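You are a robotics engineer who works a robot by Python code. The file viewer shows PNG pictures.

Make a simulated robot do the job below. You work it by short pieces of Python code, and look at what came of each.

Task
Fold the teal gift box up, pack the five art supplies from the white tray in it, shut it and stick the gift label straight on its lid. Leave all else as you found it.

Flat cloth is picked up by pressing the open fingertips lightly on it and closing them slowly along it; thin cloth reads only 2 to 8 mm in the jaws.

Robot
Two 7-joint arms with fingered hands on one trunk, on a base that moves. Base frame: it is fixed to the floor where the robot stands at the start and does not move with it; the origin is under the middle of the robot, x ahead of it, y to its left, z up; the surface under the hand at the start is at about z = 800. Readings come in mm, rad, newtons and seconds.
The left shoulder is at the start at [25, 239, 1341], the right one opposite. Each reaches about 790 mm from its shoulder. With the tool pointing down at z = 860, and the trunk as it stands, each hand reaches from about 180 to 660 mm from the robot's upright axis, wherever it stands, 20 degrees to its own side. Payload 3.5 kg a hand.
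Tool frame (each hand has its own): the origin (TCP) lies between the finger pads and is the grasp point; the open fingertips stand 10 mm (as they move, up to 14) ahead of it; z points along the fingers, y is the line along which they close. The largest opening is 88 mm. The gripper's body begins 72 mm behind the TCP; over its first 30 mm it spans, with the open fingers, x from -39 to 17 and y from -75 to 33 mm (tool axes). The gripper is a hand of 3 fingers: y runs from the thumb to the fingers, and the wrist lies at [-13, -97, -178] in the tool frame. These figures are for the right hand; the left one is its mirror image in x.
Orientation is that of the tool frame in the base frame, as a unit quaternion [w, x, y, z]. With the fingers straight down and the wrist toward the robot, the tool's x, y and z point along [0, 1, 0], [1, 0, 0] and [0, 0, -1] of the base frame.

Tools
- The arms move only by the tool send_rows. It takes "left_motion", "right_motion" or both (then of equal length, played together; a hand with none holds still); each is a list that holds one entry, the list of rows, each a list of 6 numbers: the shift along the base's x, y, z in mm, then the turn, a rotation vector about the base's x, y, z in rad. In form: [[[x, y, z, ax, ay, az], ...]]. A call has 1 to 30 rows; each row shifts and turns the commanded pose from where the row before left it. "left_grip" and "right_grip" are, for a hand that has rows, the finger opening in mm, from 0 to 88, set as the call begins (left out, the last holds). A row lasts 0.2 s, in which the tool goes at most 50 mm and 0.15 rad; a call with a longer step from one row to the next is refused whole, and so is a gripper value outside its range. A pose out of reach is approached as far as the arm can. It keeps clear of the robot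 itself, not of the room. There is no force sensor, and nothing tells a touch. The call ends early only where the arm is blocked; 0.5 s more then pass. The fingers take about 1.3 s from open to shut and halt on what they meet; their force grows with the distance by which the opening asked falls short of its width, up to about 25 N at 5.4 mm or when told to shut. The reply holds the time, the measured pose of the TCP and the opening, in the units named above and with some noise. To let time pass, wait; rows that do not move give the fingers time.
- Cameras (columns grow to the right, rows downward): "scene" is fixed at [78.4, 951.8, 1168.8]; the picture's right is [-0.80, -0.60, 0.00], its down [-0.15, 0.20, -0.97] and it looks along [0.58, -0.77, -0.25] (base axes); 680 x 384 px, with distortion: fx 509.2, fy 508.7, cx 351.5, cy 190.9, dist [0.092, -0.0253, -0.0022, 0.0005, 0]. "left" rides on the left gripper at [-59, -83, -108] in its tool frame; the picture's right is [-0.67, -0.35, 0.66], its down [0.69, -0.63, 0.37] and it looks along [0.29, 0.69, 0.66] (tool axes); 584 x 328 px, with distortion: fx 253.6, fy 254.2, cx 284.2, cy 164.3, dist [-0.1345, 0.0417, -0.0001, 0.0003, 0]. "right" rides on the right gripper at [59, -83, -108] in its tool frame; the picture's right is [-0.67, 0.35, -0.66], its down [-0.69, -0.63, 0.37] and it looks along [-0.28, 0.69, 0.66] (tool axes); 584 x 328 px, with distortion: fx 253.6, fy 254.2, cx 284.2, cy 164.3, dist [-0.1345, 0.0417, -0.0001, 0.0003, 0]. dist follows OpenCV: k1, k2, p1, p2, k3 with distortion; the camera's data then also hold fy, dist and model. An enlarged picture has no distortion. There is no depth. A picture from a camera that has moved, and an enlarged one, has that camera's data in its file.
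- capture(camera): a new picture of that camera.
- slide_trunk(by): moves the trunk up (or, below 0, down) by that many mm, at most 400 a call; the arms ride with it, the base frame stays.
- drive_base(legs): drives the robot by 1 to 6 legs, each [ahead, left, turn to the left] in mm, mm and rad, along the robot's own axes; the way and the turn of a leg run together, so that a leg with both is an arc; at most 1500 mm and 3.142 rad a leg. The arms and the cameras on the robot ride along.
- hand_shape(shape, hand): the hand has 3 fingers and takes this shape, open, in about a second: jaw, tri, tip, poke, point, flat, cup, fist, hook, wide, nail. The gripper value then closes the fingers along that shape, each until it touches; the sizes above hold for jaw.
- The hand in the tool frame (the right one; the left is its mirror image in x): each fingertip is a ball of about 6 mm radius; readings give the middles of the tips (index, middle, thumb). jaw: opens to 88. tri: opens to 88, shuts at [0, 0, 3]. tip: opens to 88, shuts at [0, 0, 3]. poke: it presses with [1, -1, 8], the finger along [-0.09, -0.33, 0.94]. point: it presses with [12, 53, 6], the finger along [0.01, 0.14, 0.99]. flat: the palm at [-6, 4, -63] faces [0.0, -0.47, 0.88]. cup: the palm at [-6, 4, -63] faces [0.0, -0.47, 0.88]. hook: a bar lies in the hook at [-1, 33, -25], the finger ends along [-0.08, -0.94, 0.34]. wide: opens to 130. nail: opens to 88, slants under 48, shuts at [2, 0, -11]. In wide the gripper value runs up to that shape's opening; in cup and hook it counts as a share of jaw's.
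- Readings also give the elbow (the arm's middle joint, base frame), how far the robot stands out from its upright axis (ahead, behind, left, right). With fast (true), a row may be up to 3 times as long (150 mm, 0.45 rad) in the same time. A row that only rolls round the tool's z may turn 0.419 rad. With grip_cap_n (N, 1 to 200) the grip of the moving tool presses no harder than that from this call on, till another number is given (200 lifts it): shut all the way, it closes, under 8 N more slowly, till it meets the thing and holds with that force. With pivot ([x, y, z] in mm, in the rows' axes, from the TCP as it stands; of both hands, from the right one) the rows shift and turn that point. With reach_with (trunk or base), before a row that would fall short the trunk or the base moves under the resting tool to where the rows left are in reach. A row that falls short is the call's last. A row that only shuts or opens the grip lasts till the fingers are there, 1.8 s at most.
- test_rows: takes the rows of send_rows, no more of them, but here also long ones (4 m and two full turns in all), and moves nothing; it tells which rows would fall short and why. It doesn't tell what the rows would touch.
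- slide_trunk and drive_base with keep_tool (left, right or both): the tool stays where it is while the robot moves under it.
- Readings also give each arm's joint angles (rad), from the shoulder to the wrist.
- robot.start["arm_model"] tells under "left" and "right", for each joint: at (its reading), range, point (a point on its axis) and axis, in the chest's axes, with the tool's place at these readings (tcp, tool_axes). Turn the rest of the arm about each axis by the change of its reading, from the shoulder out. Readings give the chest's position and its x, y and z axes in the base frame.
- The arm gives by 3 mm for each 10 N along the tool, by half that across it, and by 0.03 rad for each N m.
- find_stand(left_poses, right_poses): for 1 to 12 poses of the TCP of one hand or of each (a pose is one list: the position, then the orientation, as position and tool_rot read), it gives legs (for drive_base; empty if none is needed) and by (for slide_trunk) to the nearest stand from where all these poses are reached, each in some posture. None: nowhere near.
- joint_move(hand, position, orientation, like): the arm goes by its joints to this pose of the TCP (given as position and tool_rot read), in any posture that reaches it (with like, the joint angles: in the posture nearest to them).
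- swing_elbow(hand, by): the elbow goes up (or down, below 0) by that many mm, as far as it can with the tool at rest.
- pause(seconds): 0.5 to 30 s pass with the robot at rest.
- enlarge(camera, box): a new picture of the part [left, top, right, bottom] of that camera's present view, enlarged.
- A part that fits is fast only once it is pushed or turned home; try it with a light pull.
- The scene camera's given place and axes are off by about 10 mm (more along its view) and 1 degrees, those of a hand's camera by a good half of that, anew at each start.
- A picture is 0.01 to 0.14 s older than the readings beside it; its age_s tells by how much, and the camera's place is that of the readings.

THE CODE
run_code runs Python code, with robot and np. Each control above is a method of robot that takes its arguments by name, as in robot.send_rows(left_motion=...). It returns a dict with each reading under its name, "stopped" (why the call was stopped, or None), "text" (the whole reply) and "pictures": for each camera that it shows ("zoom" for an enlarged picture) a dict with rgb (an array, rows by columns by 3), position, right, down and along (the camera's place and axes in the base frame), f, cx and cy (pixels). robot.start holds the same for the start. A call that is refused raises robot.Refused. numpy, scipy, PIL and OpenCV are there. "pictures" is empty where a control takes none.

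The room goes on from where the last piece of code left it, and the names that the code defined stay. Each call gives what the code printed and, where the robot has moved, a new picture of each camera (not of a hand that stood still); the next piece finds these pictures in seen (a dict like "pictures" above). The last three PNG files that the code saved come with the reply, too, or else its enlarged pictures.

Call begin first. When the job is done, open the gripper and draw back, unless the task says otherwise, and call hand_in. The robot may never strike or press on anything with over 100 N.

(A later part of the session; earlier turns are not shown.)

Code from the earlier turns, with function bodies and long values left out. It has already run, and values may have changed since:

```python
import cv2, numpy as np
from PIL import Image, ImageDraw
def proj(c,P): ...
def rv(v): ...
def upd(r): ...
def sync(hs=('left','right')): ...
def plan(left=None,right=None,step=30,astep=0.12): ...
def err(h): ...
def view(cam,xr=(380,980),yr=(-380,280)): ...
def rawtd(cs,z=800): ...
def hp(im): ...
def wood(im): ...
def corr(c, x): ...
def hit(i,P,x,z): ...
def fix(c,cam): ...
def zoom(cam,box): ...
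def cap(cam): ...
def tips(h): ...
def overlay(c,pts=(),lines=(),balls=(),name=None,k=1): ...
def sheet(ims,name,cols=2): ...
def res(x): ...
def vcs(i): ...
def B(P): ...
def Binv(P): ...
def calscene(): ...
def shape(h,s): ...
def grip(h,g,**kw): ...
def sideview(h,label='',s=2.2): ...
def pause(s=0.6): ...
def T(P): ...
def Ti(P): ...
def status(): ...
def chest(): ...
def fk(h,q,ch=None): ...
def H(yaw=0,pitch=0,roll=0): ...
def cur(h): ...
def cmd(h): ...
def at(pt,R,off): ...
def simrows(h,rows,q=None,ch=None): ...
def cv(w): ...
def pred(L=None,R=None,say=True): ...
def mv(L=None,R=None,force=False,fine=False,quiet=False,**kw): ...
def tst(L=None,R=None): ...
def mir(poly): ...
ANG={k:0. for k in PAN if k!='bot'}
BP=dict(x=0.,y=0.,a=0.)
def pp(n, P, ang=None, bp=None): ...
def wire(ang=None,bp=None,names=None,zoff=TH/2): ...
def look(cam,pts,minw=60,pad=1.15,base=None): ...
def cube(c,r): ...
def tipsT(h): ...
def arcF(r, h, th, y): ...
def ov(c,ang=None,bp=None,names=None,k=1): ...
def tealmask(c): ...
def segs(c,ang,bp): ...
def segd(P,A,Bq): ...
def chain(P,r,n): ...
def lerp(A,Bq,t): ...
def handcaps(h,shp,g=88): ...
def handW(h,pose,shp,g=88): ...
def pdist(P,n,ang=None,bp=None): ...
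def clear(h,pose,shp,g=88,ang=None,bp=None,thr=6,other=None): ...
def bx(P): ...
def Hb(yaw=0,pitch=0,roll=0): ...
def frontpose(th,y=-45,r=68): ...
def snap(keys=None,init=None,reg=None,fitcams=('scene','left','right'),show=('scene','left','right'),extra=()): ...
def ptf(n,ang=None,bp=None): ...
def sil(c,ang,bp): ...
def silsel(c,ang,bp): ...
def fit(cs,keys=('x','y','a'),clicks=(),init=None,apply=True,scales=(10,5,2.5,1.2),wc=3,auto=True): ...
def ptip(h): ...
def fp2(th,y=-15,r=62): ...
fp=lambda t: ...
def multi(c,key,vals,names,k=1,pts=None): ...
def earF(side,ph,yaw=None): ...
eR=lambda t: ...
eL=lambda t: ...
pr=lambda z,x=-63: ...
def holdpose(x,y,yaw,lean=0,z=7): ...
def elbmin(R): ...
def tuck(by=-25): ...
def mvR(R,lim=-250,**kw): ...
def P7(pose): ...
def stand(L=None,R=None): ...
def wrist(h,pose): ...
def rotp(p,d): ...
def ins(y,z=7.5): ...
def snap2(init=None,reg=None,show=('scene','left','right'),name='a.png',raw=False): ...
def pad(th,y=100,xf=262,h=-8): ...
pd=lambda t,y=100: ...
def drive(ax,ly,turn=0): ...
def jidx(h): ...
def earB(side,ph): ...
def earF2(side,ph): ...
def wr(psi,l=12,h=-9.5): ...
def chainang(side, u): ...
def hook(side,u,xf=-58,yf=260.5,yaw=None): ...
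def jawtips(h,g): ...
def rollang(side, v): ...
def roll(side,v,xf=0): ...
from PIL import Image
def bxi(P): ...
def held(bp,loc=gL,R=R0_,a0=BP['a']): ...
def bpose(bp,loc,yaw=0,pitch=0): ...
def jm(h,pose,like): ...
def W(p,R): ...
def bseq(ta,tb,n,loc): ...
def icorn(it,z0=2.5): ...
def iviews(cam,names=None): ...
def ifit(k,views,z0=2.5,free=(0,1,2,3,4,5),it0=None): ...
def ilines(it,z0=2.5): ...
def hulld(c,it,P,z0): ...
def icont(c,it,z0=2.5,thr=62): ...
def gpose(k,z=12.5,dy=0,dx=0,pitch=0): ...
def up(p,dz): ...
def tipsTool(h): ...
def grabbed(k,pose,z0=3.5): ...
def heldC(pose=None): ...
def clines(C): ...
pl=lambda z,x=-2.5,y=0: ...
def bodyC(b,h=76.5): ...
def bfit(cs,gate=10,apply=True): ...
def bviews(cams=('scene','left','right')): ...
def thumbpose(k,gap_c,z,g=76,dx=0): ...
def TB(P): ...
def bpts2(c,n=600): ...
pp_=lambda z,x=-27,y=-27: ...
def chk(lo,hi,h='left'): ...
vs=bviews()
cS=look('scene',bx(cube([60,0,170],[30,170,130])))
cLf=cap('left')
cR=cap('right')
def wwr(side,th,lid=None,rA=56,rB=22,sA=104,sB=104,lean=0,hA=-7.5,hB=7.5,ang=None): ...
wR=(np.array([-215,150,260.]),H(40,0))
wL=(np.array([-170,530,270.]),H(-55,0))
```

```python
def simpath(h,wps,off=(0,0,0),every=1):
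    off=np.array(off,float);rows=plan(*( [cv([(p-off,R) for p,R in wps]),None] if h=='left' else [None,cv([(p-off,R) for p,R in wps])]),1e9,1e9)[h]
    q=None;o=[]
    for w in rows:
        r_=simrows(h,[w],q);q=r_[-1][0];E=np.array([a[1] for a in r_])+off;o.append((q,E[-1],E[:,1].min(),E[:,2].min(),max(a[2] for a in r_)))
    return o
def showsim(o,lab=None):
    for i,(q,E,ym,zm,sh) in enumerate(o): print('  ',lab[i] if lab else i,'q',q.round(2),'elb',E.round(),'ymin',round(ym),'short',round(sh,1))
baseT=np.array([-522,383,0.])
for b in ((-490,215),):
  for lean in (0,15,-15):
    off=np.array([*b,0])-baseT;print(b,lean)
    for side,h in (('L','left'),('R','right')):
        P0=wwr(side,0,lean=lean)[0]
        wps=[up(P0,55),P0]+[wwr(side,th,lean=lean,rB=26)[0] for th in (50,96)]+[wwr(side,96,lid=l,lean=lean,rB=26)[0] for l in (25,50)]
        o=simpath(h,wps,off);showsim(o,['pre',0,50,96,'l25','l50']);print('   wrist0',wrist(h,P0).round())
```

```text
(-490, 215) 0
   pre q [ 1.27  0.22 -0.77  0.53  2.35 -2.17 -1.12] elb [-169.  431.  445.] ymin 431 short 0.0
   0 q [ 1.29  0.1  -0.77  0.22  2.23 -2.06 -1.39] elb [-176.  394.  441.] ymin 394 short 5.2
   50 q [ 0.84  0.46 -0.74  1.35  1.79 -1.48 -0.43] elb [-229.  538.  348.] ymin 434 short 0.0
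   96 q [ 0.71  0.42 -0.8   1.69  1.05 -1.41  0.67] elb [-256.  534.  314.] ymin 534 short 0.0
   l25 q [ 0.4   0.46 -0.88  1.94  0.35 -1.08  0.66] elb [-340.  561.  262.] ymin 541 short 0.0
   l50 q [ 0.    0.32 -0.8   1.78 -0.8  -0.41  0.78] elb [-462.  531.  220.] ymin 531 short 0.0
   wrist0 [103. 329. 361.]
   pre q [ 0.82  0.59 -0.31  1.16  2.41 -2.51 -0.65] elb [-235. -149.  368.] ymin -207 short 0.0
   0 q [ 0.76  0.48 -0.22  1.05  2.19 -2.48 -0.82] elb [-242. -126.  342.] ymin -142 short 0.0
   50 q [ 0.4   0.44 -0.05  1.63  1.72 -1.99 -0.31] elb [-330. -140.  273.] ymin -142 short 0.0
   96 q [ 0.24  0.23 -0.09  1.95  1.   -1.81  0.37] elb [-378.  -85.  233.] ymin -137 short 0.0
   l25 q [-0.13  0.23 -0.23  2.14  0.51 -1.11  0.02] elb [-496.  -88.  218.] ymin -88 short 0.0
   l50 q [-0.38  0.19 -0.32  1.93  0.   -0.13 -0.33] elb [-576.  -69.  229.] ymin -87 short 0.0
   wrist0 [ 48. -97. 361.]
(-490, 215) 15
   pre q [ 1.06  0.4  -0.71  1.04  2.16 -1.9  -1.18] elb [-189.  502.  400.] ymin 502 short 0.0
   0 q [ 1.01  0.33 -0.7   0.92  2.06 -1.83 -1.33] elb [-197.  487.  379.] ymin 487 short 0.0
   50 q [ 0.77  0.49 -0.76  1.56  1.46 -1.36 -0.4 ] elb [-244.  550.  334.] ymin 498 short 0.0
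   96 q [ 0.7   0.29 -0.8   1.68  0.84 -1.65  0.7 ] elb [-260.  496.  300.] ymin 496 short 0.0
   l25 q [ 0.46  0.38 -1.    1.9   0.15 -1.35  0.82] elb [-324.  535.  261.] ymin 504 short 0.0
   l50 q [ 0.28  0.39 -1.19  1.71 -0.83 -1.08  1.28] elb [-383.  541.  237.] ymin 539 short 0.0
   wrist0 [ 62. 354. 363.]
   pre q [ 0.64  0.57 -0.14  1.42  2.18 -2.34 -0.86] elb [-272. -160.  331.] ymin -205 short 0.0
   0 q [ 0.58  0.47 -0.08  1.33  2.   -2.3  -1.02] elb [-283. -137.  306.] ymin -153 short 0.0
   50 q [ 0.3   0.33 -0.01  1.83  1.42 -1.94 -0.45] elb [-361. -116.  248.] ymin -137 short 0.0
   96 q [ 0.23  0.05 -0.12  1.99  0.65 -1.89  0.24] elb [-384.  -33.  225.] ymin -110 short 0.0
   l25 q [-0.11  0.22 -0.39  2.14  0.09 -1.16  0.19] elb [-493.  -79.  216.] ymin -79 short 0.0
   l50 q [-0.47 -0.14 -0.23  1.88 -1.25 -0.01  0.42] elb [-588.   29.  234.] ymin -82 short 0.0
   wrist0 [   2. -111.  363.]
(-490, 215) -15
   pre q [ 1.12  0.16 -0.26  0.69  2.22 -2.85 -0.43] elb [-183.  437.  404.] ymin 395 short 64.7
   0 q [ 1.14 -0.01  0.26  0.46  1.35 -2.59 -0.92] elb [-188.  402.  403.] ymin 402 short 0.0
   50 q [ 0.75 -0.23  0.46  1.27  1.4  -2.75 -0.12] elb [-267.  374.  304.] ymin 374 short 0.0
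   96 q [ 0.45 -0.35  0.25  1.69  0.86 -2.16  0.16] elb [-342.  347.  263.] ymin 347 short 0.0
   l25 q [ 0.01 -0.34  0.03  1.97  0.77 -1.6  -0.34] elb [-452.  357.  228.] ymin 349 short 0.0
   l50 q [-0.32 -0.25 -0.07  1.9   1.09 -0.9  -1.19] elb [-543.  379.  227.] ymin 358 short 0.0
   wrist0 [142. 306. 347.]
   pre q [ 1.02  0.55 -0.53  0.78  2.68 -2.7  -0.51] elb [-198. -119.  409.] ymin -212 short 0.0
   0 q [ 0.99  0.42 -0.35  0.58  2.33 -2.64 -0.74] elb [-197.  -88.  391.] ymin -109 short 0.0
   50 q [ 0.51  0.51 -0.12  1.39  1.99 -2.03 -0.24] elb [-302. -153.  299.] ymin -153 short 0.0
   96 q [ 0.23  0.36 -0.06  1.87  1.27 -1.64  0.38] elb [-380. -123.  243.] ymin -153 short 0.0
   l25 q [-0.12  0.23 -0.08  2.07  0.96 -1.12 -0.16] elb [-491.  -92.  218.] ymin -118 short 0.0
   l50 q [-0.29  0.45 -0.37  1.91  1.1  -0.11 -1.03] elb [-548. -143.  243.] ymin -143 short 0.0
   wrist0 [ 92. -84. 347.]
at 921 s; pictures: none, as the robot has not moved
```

```python
drive(30,-165,0);status()
def wg(side,th,lid=None,**kw):
    lean=np.interp(th,[0,30,80],[14,12,0])
    return wwr(side,th,lid,lean=lean,**{**dict(rA=57,rB=26,sA=106,sB=102),**kw})
for side,h in (('L','left'),('R','right')):
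    th0=ANG['w'+side]
    P,g=wg(side,th0);print(side,'entry',g,[clear(h,up(P,dz),'jaw',50,thr=7) for dz in (40,20,0)])
    for th in (0,30,60,80,97):
        P,g=wg(side,th);print(side,th,clear(h,P,'jaw',g,{**ANG,'w'+side:th}))
for l in (2,20,40,50,55):
    A={**ANG,'wL':97,'wR':97,'lid':l};PL,g=wg('L',97,l);PR,g=wg('R',97,l)
    print(l,'phi',180-88-l,clear('left',PL,'jaw',g,A,other=handW('right',PR,'jaw',g)),'| tuck tip',bxi(pp('tuck',[368,0,0],A)).round(), 'TCP',bxi(PL[0]).round())
vs=bviews();bfit(vs)
cS=look('scene',bx(cube([60,0,170],[30,170,130])))
sheet([ov(cS),ov(cap('left')),ov(cap('right'))],'a.png',cols=2)
```

```text
left tcpT [-139.8  361.4  269.4] elbowT [-332.  686.  380.] q [0.511, 0.997, -0.564, 2.313, 1.51, -1.452, 0.578] jaw 29.8
right tcpT [-184.1  -17.4  260.4] elbowT [-449. -209.  273.] q [0.003, 0.646, 0.037, 2.482, 1.581, -1.979, 0.604] jaw 44.6
baseT [-492.  211.] out [396.0, 263.0, 543.0, 498.0] rightmost -287 chest [-516.  214.  512.] [-386.0, 68.0]
L entry 21.481338085566378 ['', '', 'thumb-wL:7']
L 0 middle-wL:-0 thumb-wL:-1
L 30 middle-wL:-0 thumb-wL:-1
L 60 middle-wL:-0 thumb-wL:1
L 80 middle-lid:4 middle-tuck:3 middle-wL:-0 palm-tuck:0 thumb-wL:1
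L 97 middle-lid:-1 middle-tuck:-1 middle-wL:-0 palm-tuck:-3 thumb-wL:1
R entry 21.481338085566442 ['', '', 'thumb-wR:7']
R 0 middle-wR:-0 thumb-wR:-1
R 30 middle-wR:-0 thumb-wR:-1
R 60 middle-wR:-0 thumb-wR:1
R 80 middle-lid:4 middle-tuck:3 middle-wR:-0 palm-tuck:0 thumb-wR:1
R 97 middle-lid:-1 middle-tuck:-1 middle-wR:-0 palm-tuck:-3 thumb-wR:1
2 phi 90 middle-lid:-1 middle-tuck:-1 middle-wL:-0 palm-tuck:-3 thumb-wL:1 | tuck tip [ 79.   0. 293.] TCP [ 35.  96. 183.]
20 phi 72 middle-lid:-1 middle-tuck:-1 middle-wL:-0 palm-tuck:-3 thumb-wL:1 | tuck tip [ 12.  -0. 283.] TCP [  4.  96. 165.]
40 phi 52 middle-lid:-1 middle-tuck:-1 middle-wL:-0 palm-tuck:-3 thumb-wL:1 | tuck tip [-55.   0. 248.] TCP [-21.  96. 134.]
50 phi 42 middle-lid:-1 middle-tuck:-1 middle-wL:-0 palm-tuck:-3 thumb-wL:1 | tuck tip [-82.  -0. 222.] TCP [-30.  96. 116.]
55 phi 37 middle-lid:-1 middle-tuck:-1 middle-wL:-0 palm-tuck:-3 thumb-wL:1 | tuck tip [-94.   0. 207.] TCP [-32.  96. 106.]
bfit [-68.2 133.9  -7.5] d [ 0.1 -0.7 -0.2] med 0.57 [319, 170, 143]
at 923 s; pictures: scene, right, left, a.png
```

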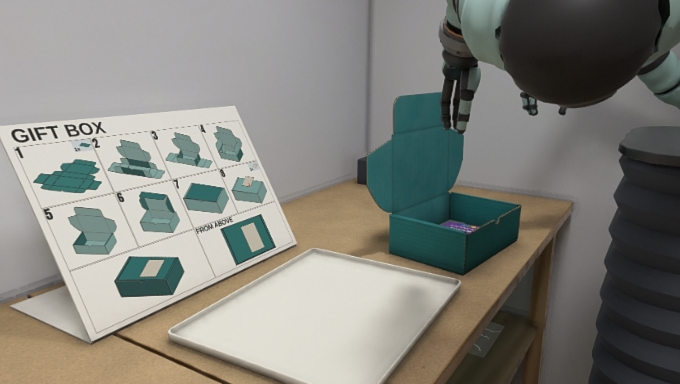

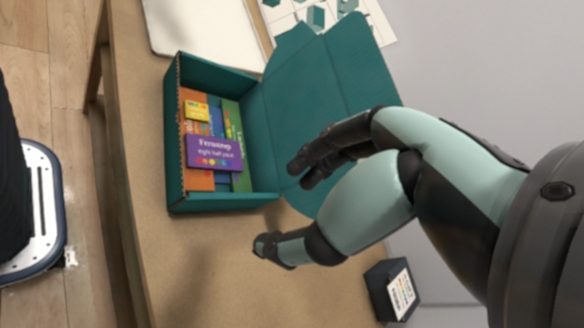

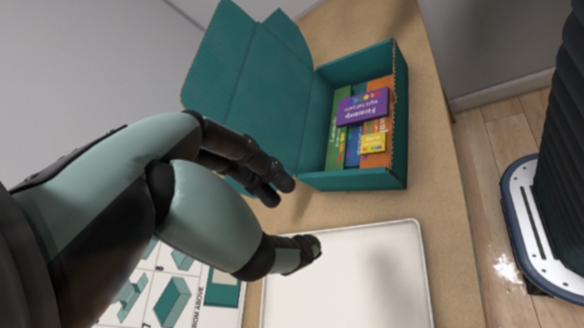

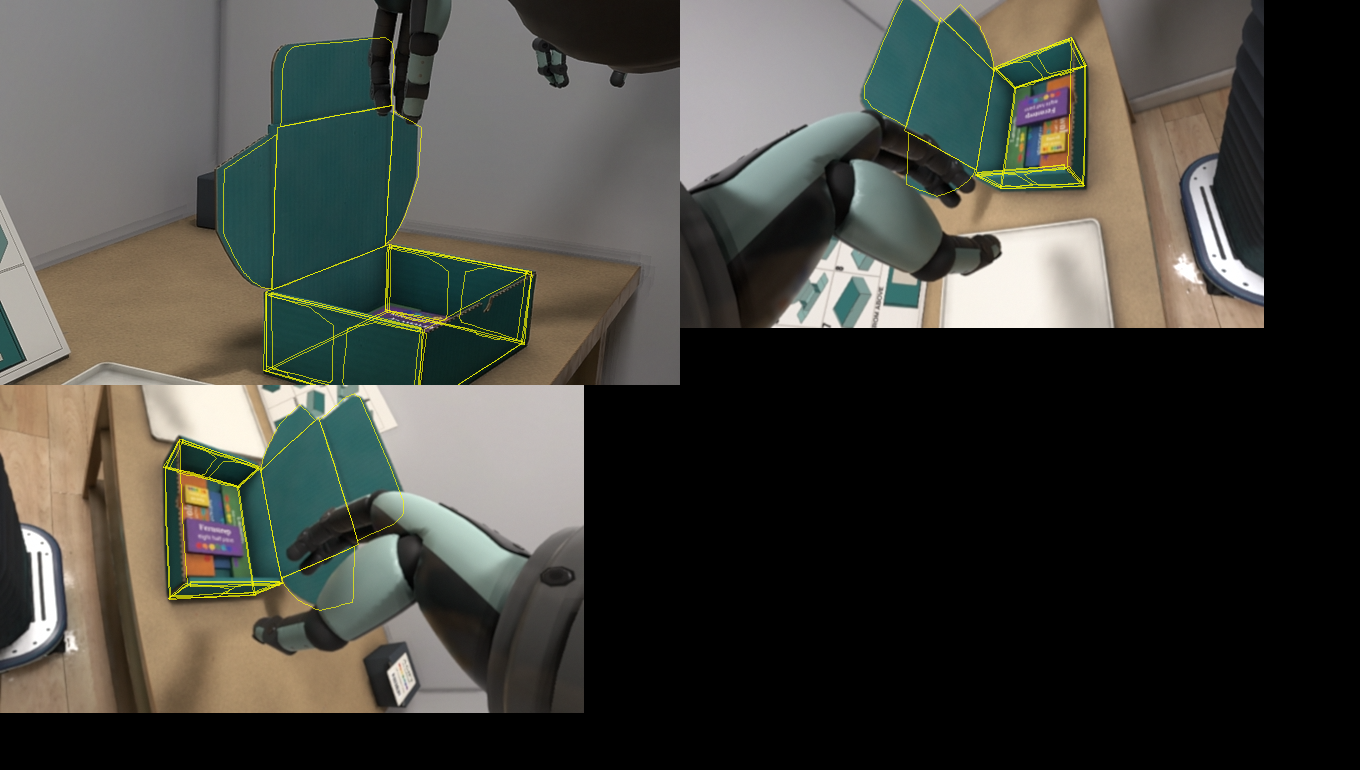

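```python
ANG['lid']=0.7
def wg(side,th,lid=None,**kw):
    lean=np.interp(th,[0,30,80],[14,12,0]);ds=np.interp(th,[30,90],[0,7])
    return wwr(side,th,lid,lean=lean,**{**dict(rA=57,rB=26,sA=104,sB=104+ds),**kw})
for th in (0,30,60,80,97):
    P,g=wg('L',th);print(th,round(g,1),clear('left',P,'jaw',g,{**ANG,'wL':th}))
P,g=wg('L',-7)
wp=[(np.array([-50,340,270.]),H(-100,0)),up(P,55)]
tst(L=wp+[P]+[wg('L',t)[0] for t in (30,60,97)])
mv(L=wp,lg=50,step=25,fine=True)
cS=look('scene',bx(cube([78,140,190],[40,50,60])));c=cap('left')
sheet([overlay(cS,lines=wire(),balls=T(tipsT('left'))),overlay(c,lines=wire(),balls=T(tipsT('left')))],'a.png',cols=2);status()
```

```text
0 21.2 middle-wL:-0 thumb-wL:-1
30 21.2 middle-wL:-0 thumb-wL:-1
60 21.4 middle-wL:-0 thumb-wL:1
80 21.7 middle-wL:-0 thumb-wL:0
97 22.0 middle-wL:-0 thumb-wL:0
pred left elbow end [-296.  525.  278.] min y 435.0 min z 278.0 q [ 0.55  0.35 -0.67  1.77  0.81 -1.29  0.56] short 0.0 
every row is in reach
left fingertips at the last pose, as now bent (base frame): [[538.0, 152.0, 989.0], [546.0, 164.0, 990.0], [507.0, 180.0, 983.0]]
left [ 33.9 271.8 237. ] err [ 0.8  0.7 -0.1] [-0.4  0.3 -0.4] w 48.6 elb [-177.  459.  427.]
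left tcpT [ 33.9 271.8 237. ] elbowT [-177.  459.  427.] q [1.185, 0.291, -0.7, 0.724, 2.271, -2.112, -1.349] jaw 48.6
right tcpT [-184.2  -15.8  261.9] elbowT [-449. -209.  273.] q [0.002, 0.648, 0.038, 2.487, 1.581, -1.979, 0.606] jaw 44.6
baseT [-492.  212.] out [643.0, 263.0, 320.0, 498.0] rightmost -286 chest [-516.  214.  512.] [-386.0, 68.0]
at 927 s; pictures: scene, left, a.png
```

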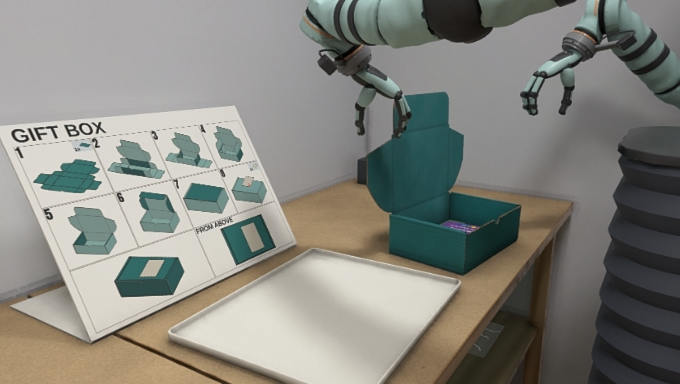

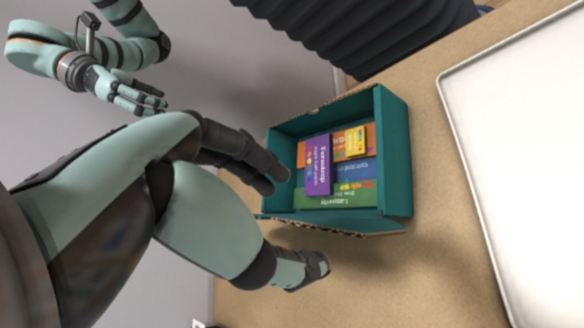

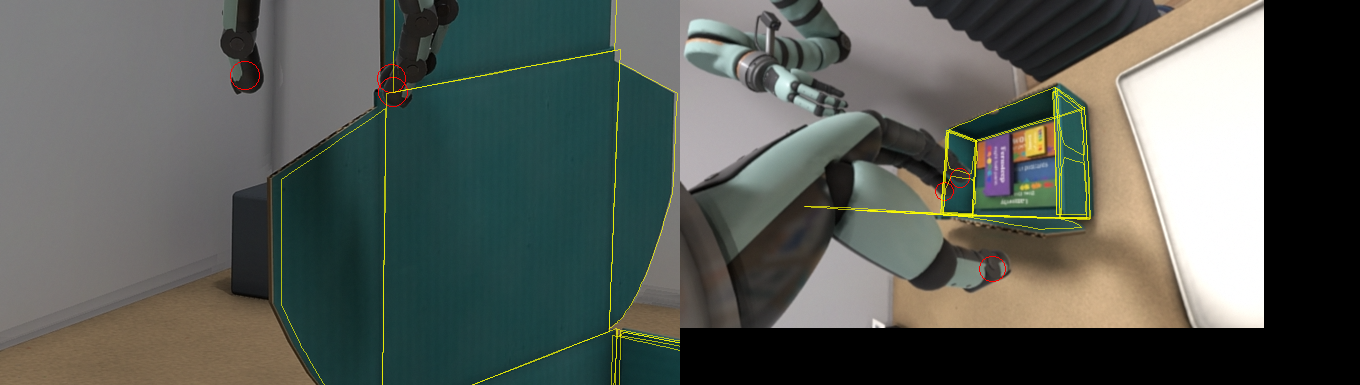

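```python
ANG.update(wL=-9,lid=0.3)
P,g=wg('L',-9)
mv(L=[up(P,25),P],step=10)
mv(L=P,lg=g);pause(0.6)
def wviews(pts=None):
    cS=look('scene',pts if pts is not None else bx(cube([40,0,130],[90,170,120])));o=[ov(cS),ov(cap('left')),ov(cap('right')),cS];sheet(o,'a.png',cols=2)
mv(L=[wg('L',t)[0] for t in np.arange(-3,46,6)],step=8,astep=0.11)
ANG['wL']=45;wviews()
```

```text
left [ 35.2 271.5 180. ] err [-0.2  0.8 -2. ] [-0.4  0.1 -0.1] w 48.6 elb [-177.  410.  432.]
left [ 36.3 271.2 182.7] err [0.9 0.5 0.7] [-0.4  0.1 -0.2] w 16.4 elb [-175.  411.  430.]
left [ -2.3 261.1 182.2] err [ 1.3  1.  -2.2] [ 0.  -0.2 -0.2] w 17.4 elb [-234.  540.  347.]
at 934 s; pictures: scene, left, a.png
```

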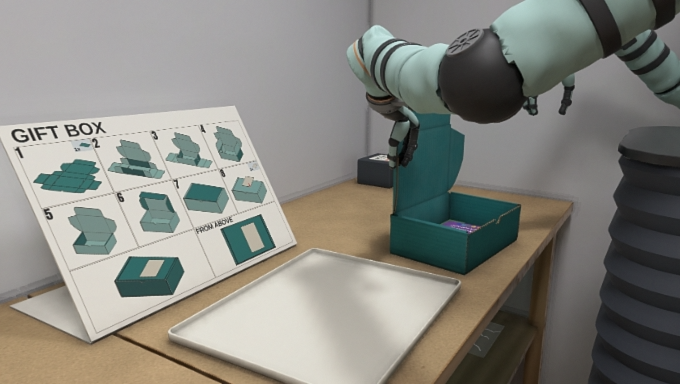

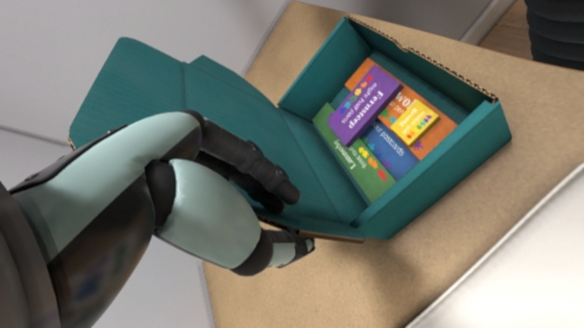

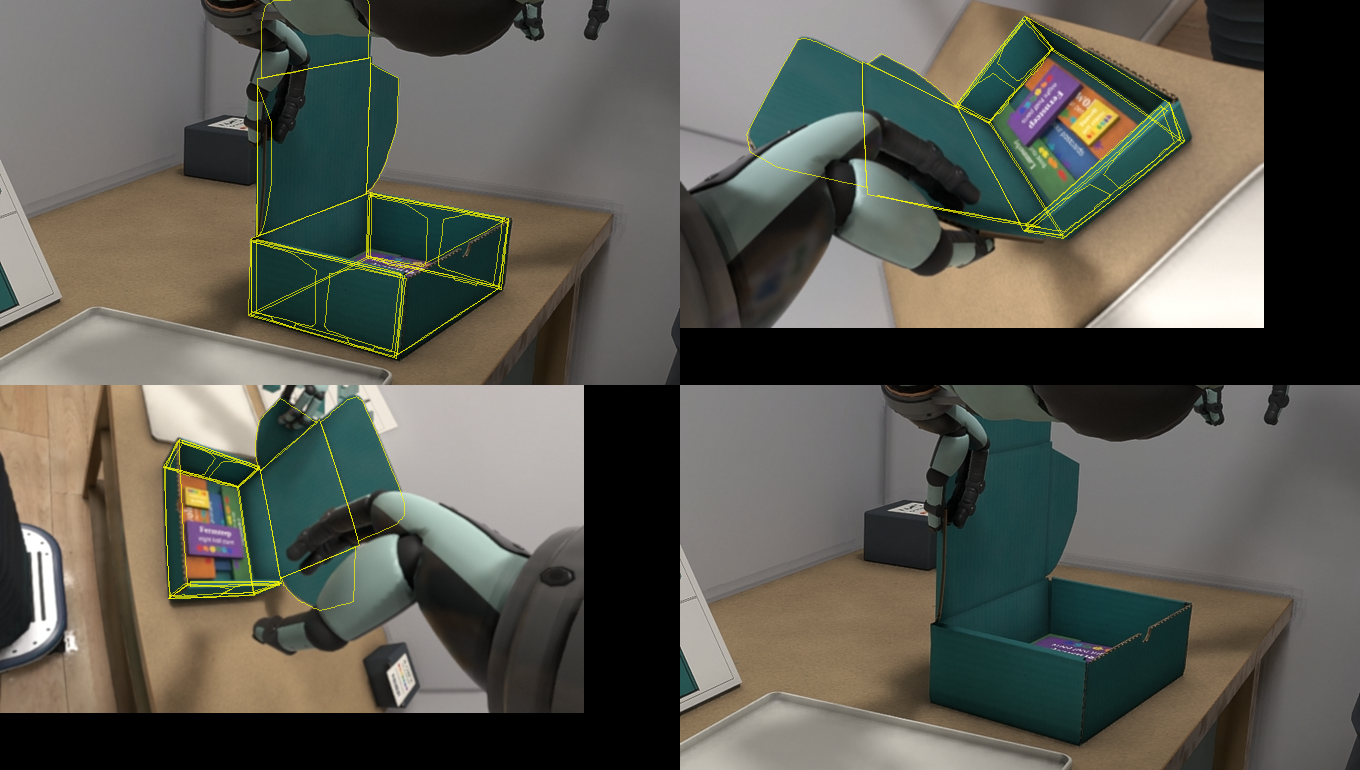

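```python
mv(L=[wg('L',t)[0] for t in np.arange(51,100,6)],step=8,astep=0.11)
ANG['wL']=93;wviews();print(cur('left')[0],tipsTool('left').round(1))
```

```text
left [-18.2 222.9 187.9] err [-0.   0.5  0.2] [ 0.1 -0.4  0. ] w 17.3 elb [-294.  515.  275.]
[-18.163 222.881 187.9  ] [[ -4.9  11.9   2.9]
 [  9.1  15.7   2.9]
 [  2.8 -17.5   1.5]]
at 937 s; pictures: scene, left, a.png
```

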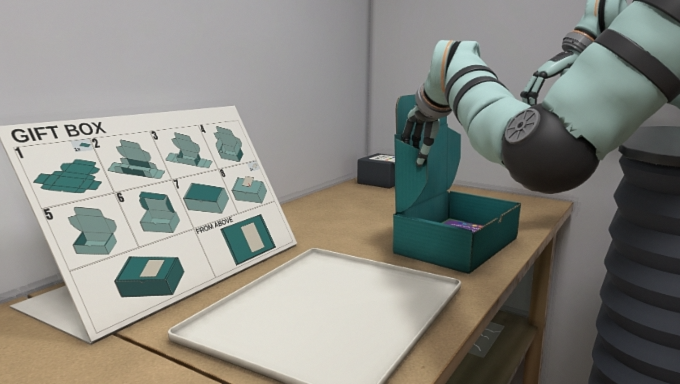

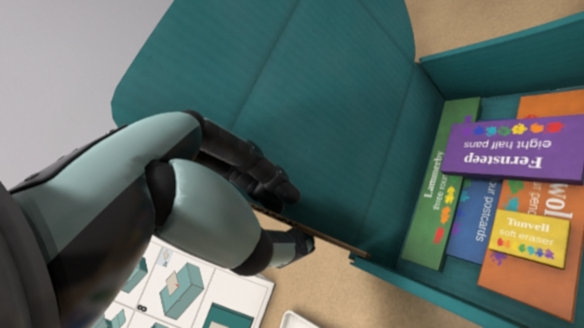

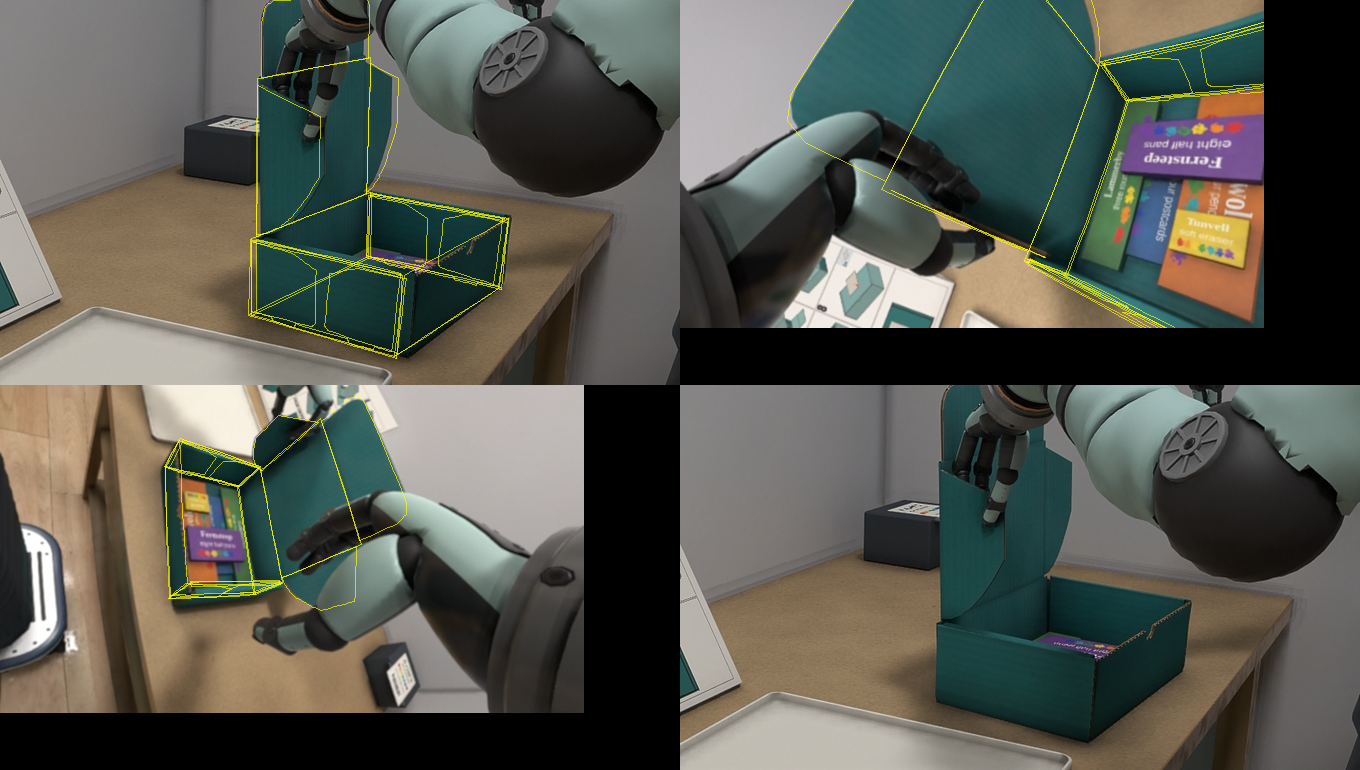

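```python
vs=bviews(('scene','right'));bfit(vs)
cS=look('scene',bx(cube([60,0,190],[40,170,100])));cR=cap('right');cLf=cap('left')
sheet([ov(vs[0]),ov(vs[1]),ov(cS),ov(cLf)],'a.png',cols=2)
P,g=wg('R',0)
wp=[(np.array([-110,-50,270.]),H(80,0)),up(P,55)]
tst(R=wp+[P]+[wg('R',t)[0] for t in (30,60,97)])
```

```text
bfit [-68.5 123.2  -4.9] d [ -0.3 -10.7   2.6] med 0.56 [349, 165]
pred right elbow end [-403.  -32.  218.] min y -226.0 min z 218.0 q [ 0.16  0.02  0.09  2.    0.88 -1.68  0.04] short 0.0 
every row is in reach
right fingertips at the last pose, as now bent (base frame): [[545.0, -12.0, 992.0], [552.0, -24.0, 992.0], [501.0, -48.0, 983.0]]
at 937 s; pictures: scene, a.png
```

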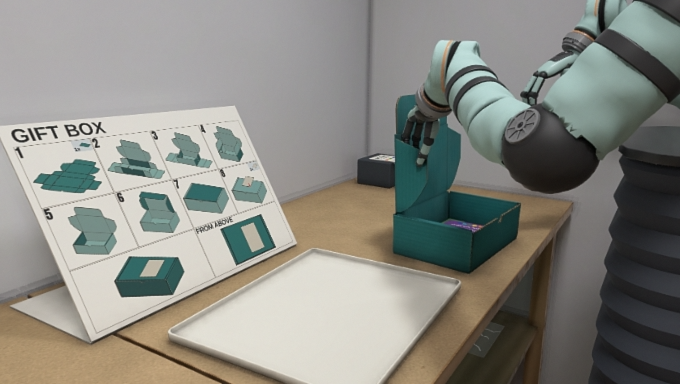

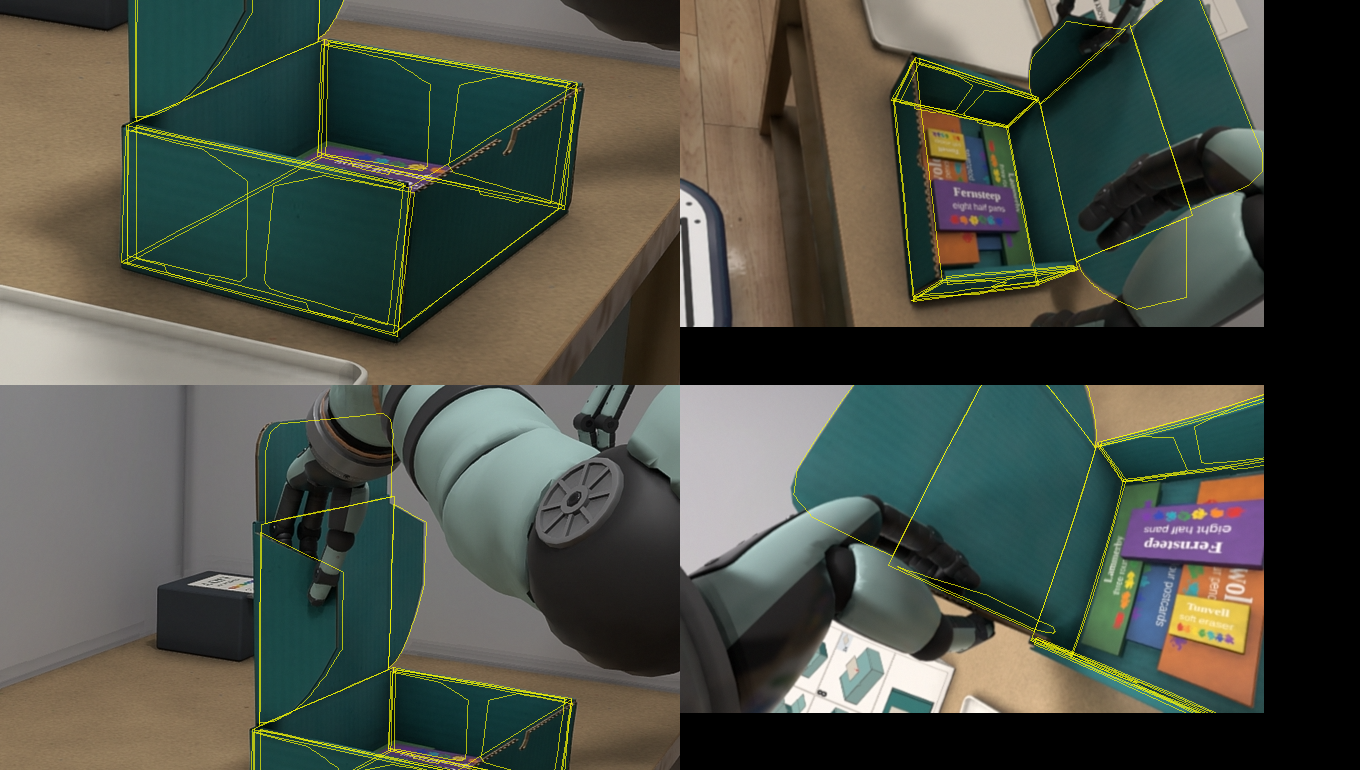

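```python
ANG.update(wL=86,lid=-0.3)
def inpanel(n,P,ang=None):
    R,t=ptf(n,ang);return (np.array(P)-t)@R
p,R=cmd('left');g=22
print('nominal',[(inpanel('wL',p+R@v)-[151.5,104.5,0]).round(1) for v in (np.array([0,-g/2-6,2.3]),np.array([9,g/2+6,2.3]))])
print('measured',[(inpanel('wL',v)-[151.5,104.5,0]).round(1) for v in tipsT('left')])
P,g=wg('R',0)
wp=[(np.array([-110,-50,270.]),H(80,0)),up(P,55)]
mvR(wp,rg=50,step=25,fine=True)
c=cap('right');cl_=cap('left')
sheet([overlay(c,lines=wire(),balls=T(tipsT('right'))),overlay(cl_,lines=wire(),balls=T(tipsT('right')))],'a.png',cols=2);status()
```

```text
nominal [array([103.5,  55. ,  -4.1]), array([110.9,  21.9,   5. ])]
measured [array([108.7,  33.1,  14.1]), array([110.3,  22.9,   3.9]), array([104.5,  54.3,  -7.3])]
right [ -1.2 -33.5 236.7] err [ 1.2 -1.4 -0.5] [-0.1 -0.3 -0.2] w 48.6 elb [-251. -157.  351.]
left tcpT [-18.2 223.  187.9] elbowT [-295.  520.  276.] q [0.546, 0.325, -0.67, 1.761, 0.77, -1.318, 0.599] jaw 17.4
right tcpT [ -1.2 -33.5 236.7] elbowT [-251. -157.  351.] q [0.738, 0.578, -0.173, 1.248, 2.297, -2.471, -0.883] jaw 48.6
baseT [-492.  212.] out [577.0, 263.0, 370.0, 443.0] rightmost -231 chest [-516.  214.  512.] [-386.0, 68.0]
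at 942 s; pictures: scene, right, a.png
```

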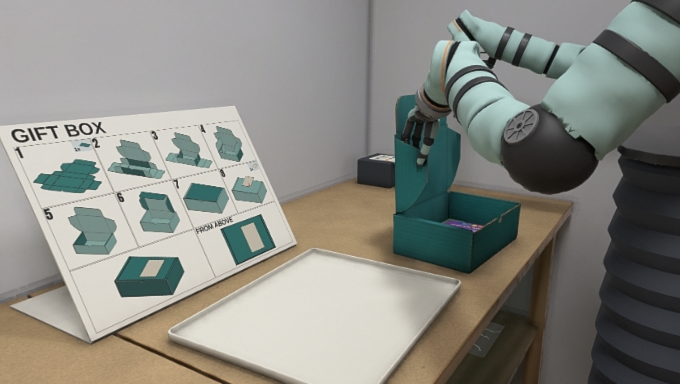

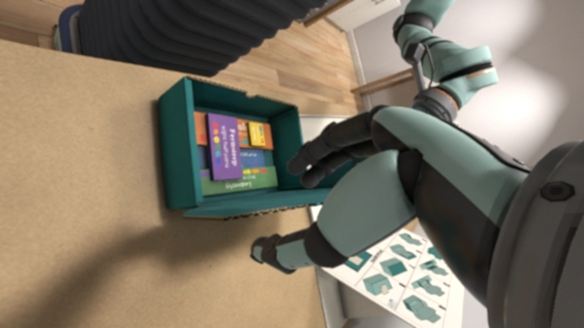

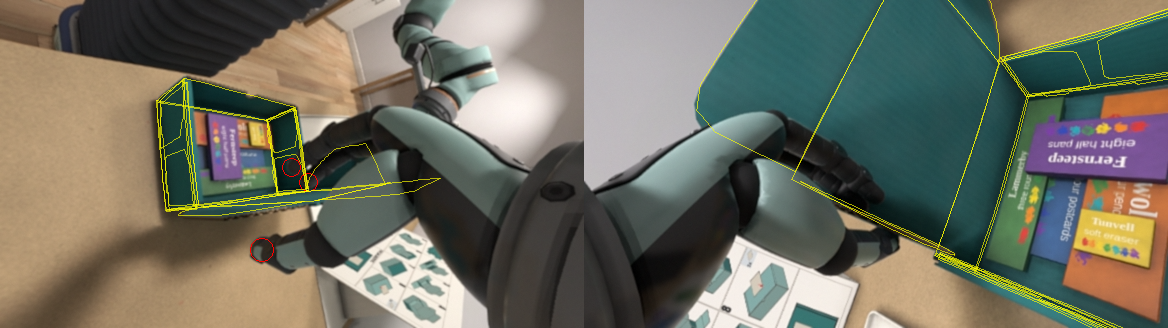

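```python
def wg2(side,th,lid=None,k=None,dh=0):
    k=np.clip(th/35,0,1) if k is None else k
    return wg(side,th,lid,hA=-7.5+3.4*k+dh,hB=7.5-2.5*k+dh,rA=57-1.5*k,rB=26-3.5*k)
P,g=wg2('R',0)
mv(R=[up(P,25),P],step=10)
mv(R=P,rg=21.2);pause(0.6)
mv(R=[wg2('R',t)[0] for t in np.arange(4,47,6)],step=8,astep=0.11)
ANG['wR']=46;c1=ov(cap('right'))
mv(R=[wg2('R',t)[0] for t in np.arange(52,89,6)],step=8,astep=0.11)
ANG['wR']=88
cS=look('scene',bx(cube([40,0,130],[90,170,120])));sheet([ov(cS),ov(cap('left')),ov(cap('right')),c1],'a.png',cols=2)
```

```text
right [ -3.3 -32.6 184.6] err [-0.9 -0.5  2.4] [-0.1 -0.3 -0.2] w 48.6 elb [-256. -134.  329.]
right [ -3.3 -32.3 185.1] err [-0.9 -0.2  2.9] [-0.  -0.3 -0.1] w 16.6 elb [-256. -134.  329.]
right [-29.9 -13.3 185.7] err [-0.1 -2.7  1. ] [-0.3 -0.2  0. ] w 20.5 elb [-339. -135.  261.]
right [-35.6  15.6 189.1] err [ 0.4 -2.7  1.1] [-0.4  0.2 -0. ] w 20.7 elb [-398.  -92.  229.]
at 951 s; pictures: scene, right, a.png
```

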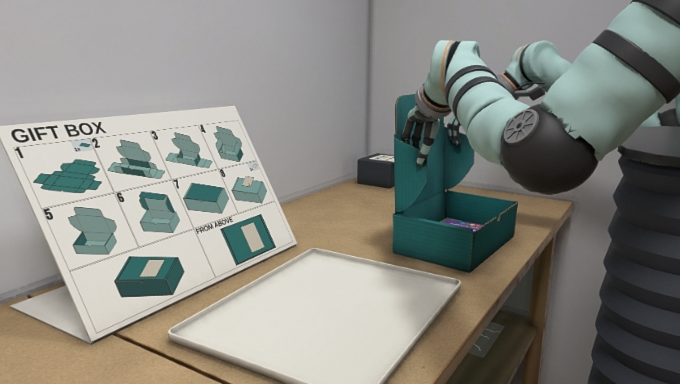

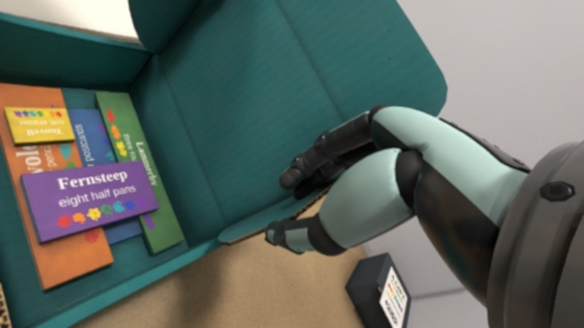

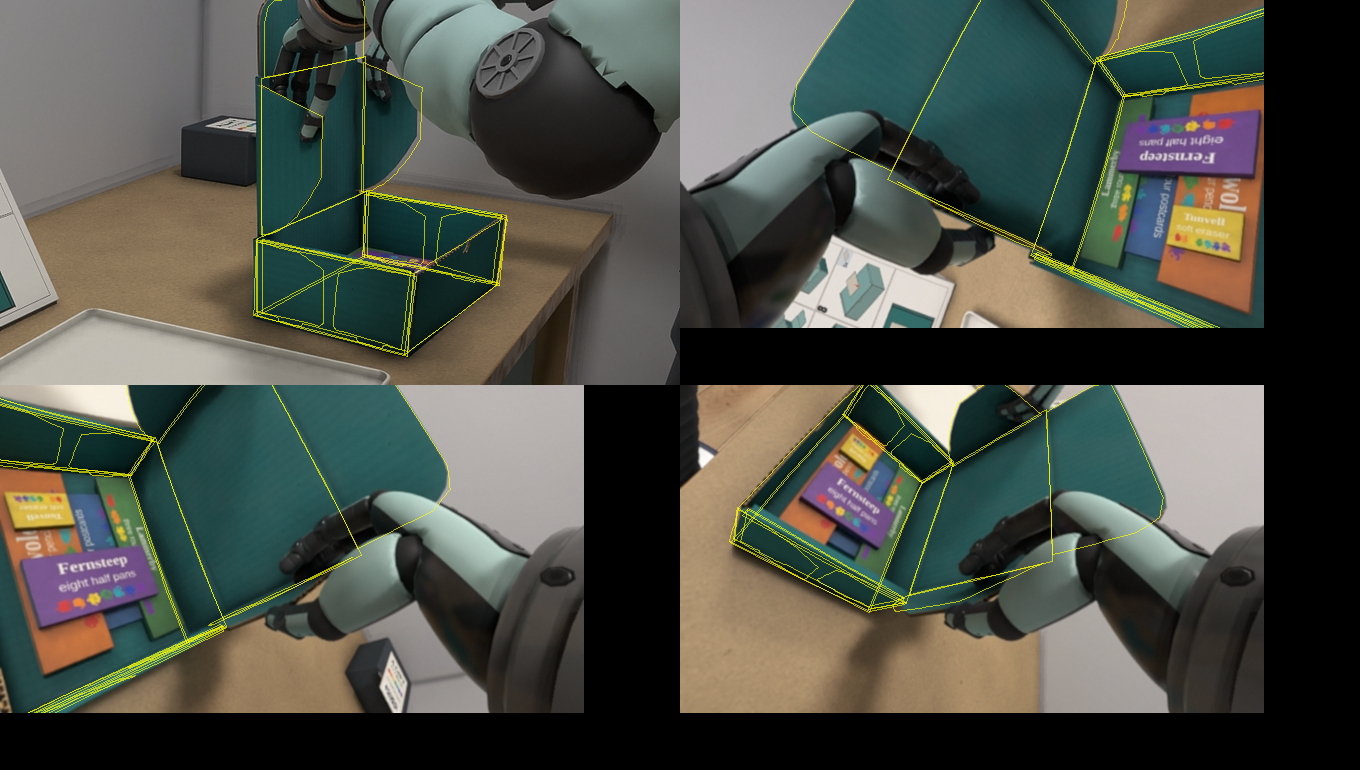

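```python
def wingview(side,cam,vals=(75,80,85,90,95,100)):
    s_=1 if side=='L' else -1;n='w'+side
    c=look(cam,pp(n,[[216,s_*169.5,0],[176,s_*143,0],[153,s_*104.5,0],[240,s_*169.5,0]]),minw=130,pad=1.6)
    I=Image.fromarray(c['rgb']).convert('RGB');D=ImageDraw.Draw(I)
    for v in vals:
        uv=proj(c,T(pp(n,[(x,s_*y,0) for x,y in [(153,104.5),(156,117),(164,130),(176,143),(195,157),(216,169.5),(270,169.5)]],{n:v})))
        for u in uv[[3,4,5]]:
            if np.isfinite(u[0]): D.ellipse([u[0]-1.5,u[1]-1.5,u[0]+1.5,u[1]+1.5],fill='red')
        if np.isfinite(uv[5,0]): D.text((uv[5,0]+4,uv[5,1]-5),str(v),fill='yellow')
    u=proj(c,T(pp(n,[153,s_*104.5,0])))[0];D.ellipse([u[0]-2,u[1]-2,u[0]+2,u[1]+2],fill='cyan')
    return I
vs=bviews(('scene',));bfit(vs+[cap('left'),cap('right')])
sheet([wingview('L','left'),wingview('R','right'),wingview('L','right'),wingview('R','left')],'a.png',cols=2)
print([(inpanel('wL',v)-[151.5,104.5,0]).round(1) for v in tipsT('left')]);print([(inpanel('wR',v)-[151.5,-104.5,0]).round(1) for v in tipsT('right')])
```

```text
bfit [-64.8 121.3  -3.1] d [ 3.7 -1.9  1.8] med 0.66 [321, 68, 50]
[array([108.7,  33.7,  13.9]), array([108.9,  22.4,   4.7]), array([103.9,  53.4,  -5.9])]
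[array([109.8, -36.7,  13.7]), array([110.4, -28. ,   2.5]), array([104.5, -61.7,  -9.1])]
at 951 s; pictures: a.png
```

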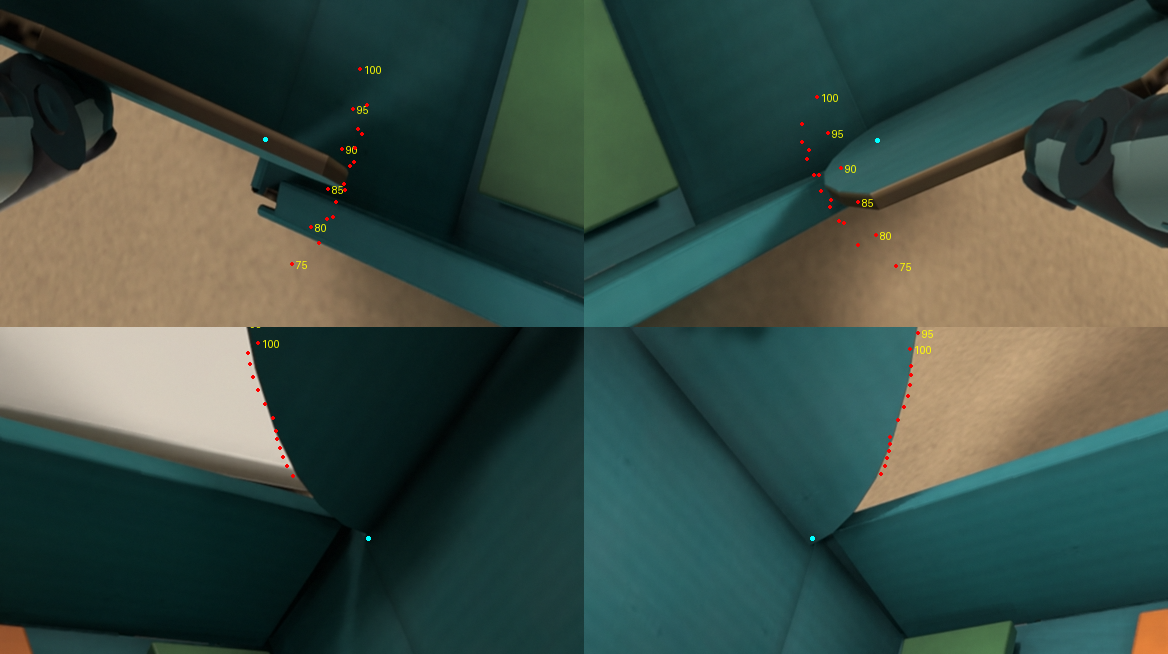

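```python
ANG.update(wL=87.5,wR=85)
ATT={}
def attach(h,n):
    R,t=ptf(n);p,Q=cmd(h);ATT[h]=(n,(p-t)@R,R.T@Q)
def follow(h,ang=None,d=(0,0,0)):
    n,pl_,Ql=ATT[h];R,t=ptf(n,ang);return (R@(pl_+np.array(d,float))+t,R@Ql)
attach('left','wL');attach('right','wR')
A1={'wL':92,'wR':91};A2={'wL':96.5,'wR':97}
mv(L=[follow('left',A1),follow('left',A2)],R=[follow('right',A1,(0,1.5,0)),follow('right',A2,(0,3,0))],step=4,astep=0.06);pause(0.5)
ANG.update(A2)
vs=bviews(('scene',));bfit(vs+[cap('left'),cap('right')])
sheet([wingview('L','left',(85,90,95,100,105)),wingview('R','right',(85,90,95,100,105)),ov(cap('left')),ov(cap('right'))],'a.png',cols=2)
print([(inpanel('wL',v)-[151.5,104.5,0]).round(1) for v in tipsT('left')]);print([(inpanel('wR',v)-[151.5,-104.5,0]).round(1) for v in tipsT('right')])
```

```text
left [-16.8 215.9 186.9] err [ 1.1  0.1 -0.8] [ 0.1 -0.3 -0.3] w 17.3 elb [-302.  492.  262.]
right [-32.8  24.6 189.4] err [-2.  -3.1  1.6] [-0.1  0.3 -0. ] w 20.5 elb [-398.  -82.  225.]
bfit [-63.3 116.8  -2.2] d [ 1.5 -4.5  0.9] med 0.36 [334, 0, 0]
[array([107.7,  33.1,  10. ]), array([107.9,  21.4,   1.2]), array([103.4,  52. , -11.5])]
[array([110.1, -38.2,  18.1]), array([110.6, -30.3,   6.3]), array([104.5, -65. ,  -4.2])]
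at 953 s; pictures: scene, right, left, a.png
```

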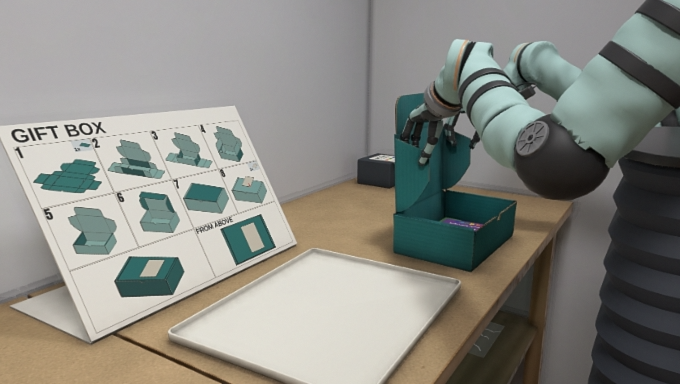

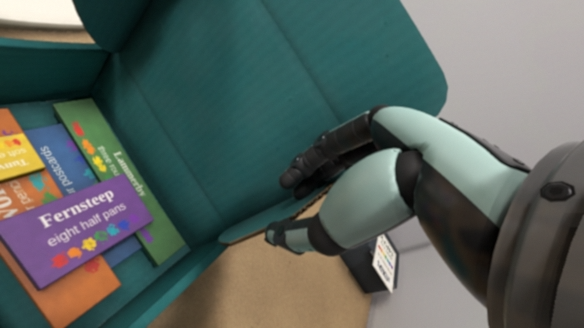

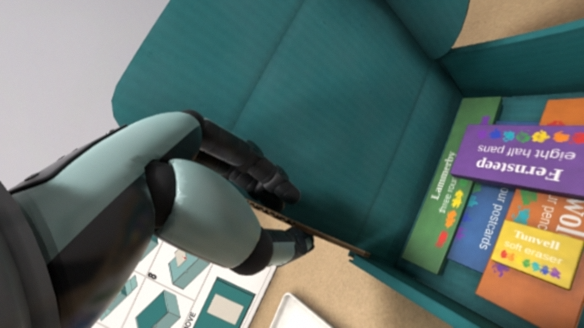

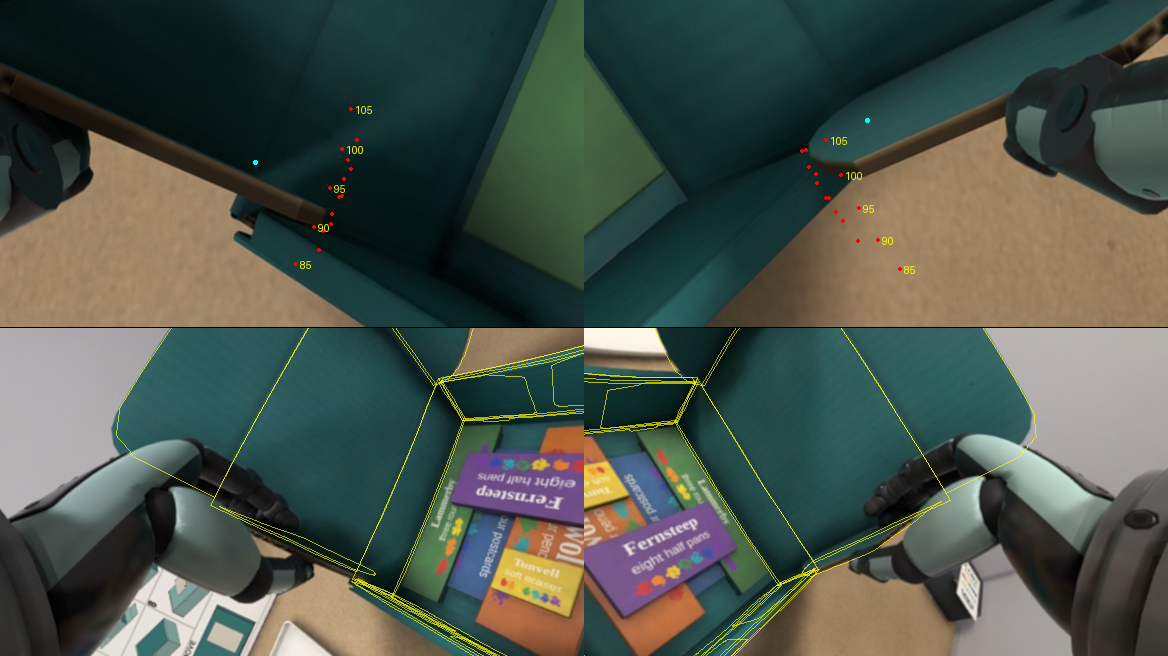

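```python
BP.update(x=-63.8,y=121.3,a=-2.3)
zl=look('left',bx(np.array([[76,110,76],[76,110,3],[30,110,76.]])),minw=150);zr=look('right',bx(np.array([[76,-110,76],[76,-110,3],[30,-110,76.]])),minw=150)
zl2=look('left',bx(np.array([[76,-110,76],[76,-110,3],[0,-110,76.]])),minw=150);zr2=look('right',bx(np.array([[76,110,76],[76,110,3],[0,110,76.]])),minw=150)
sheet([ov(zl),ov(zr),ov(zl2),ov(zr2),ov(vs[0]),ov(look('scene',bx(cube([60,0,190],[40,170,100]))))],'a.png',cols=2)
```

```text
at 953 s; pictures: a.png
```

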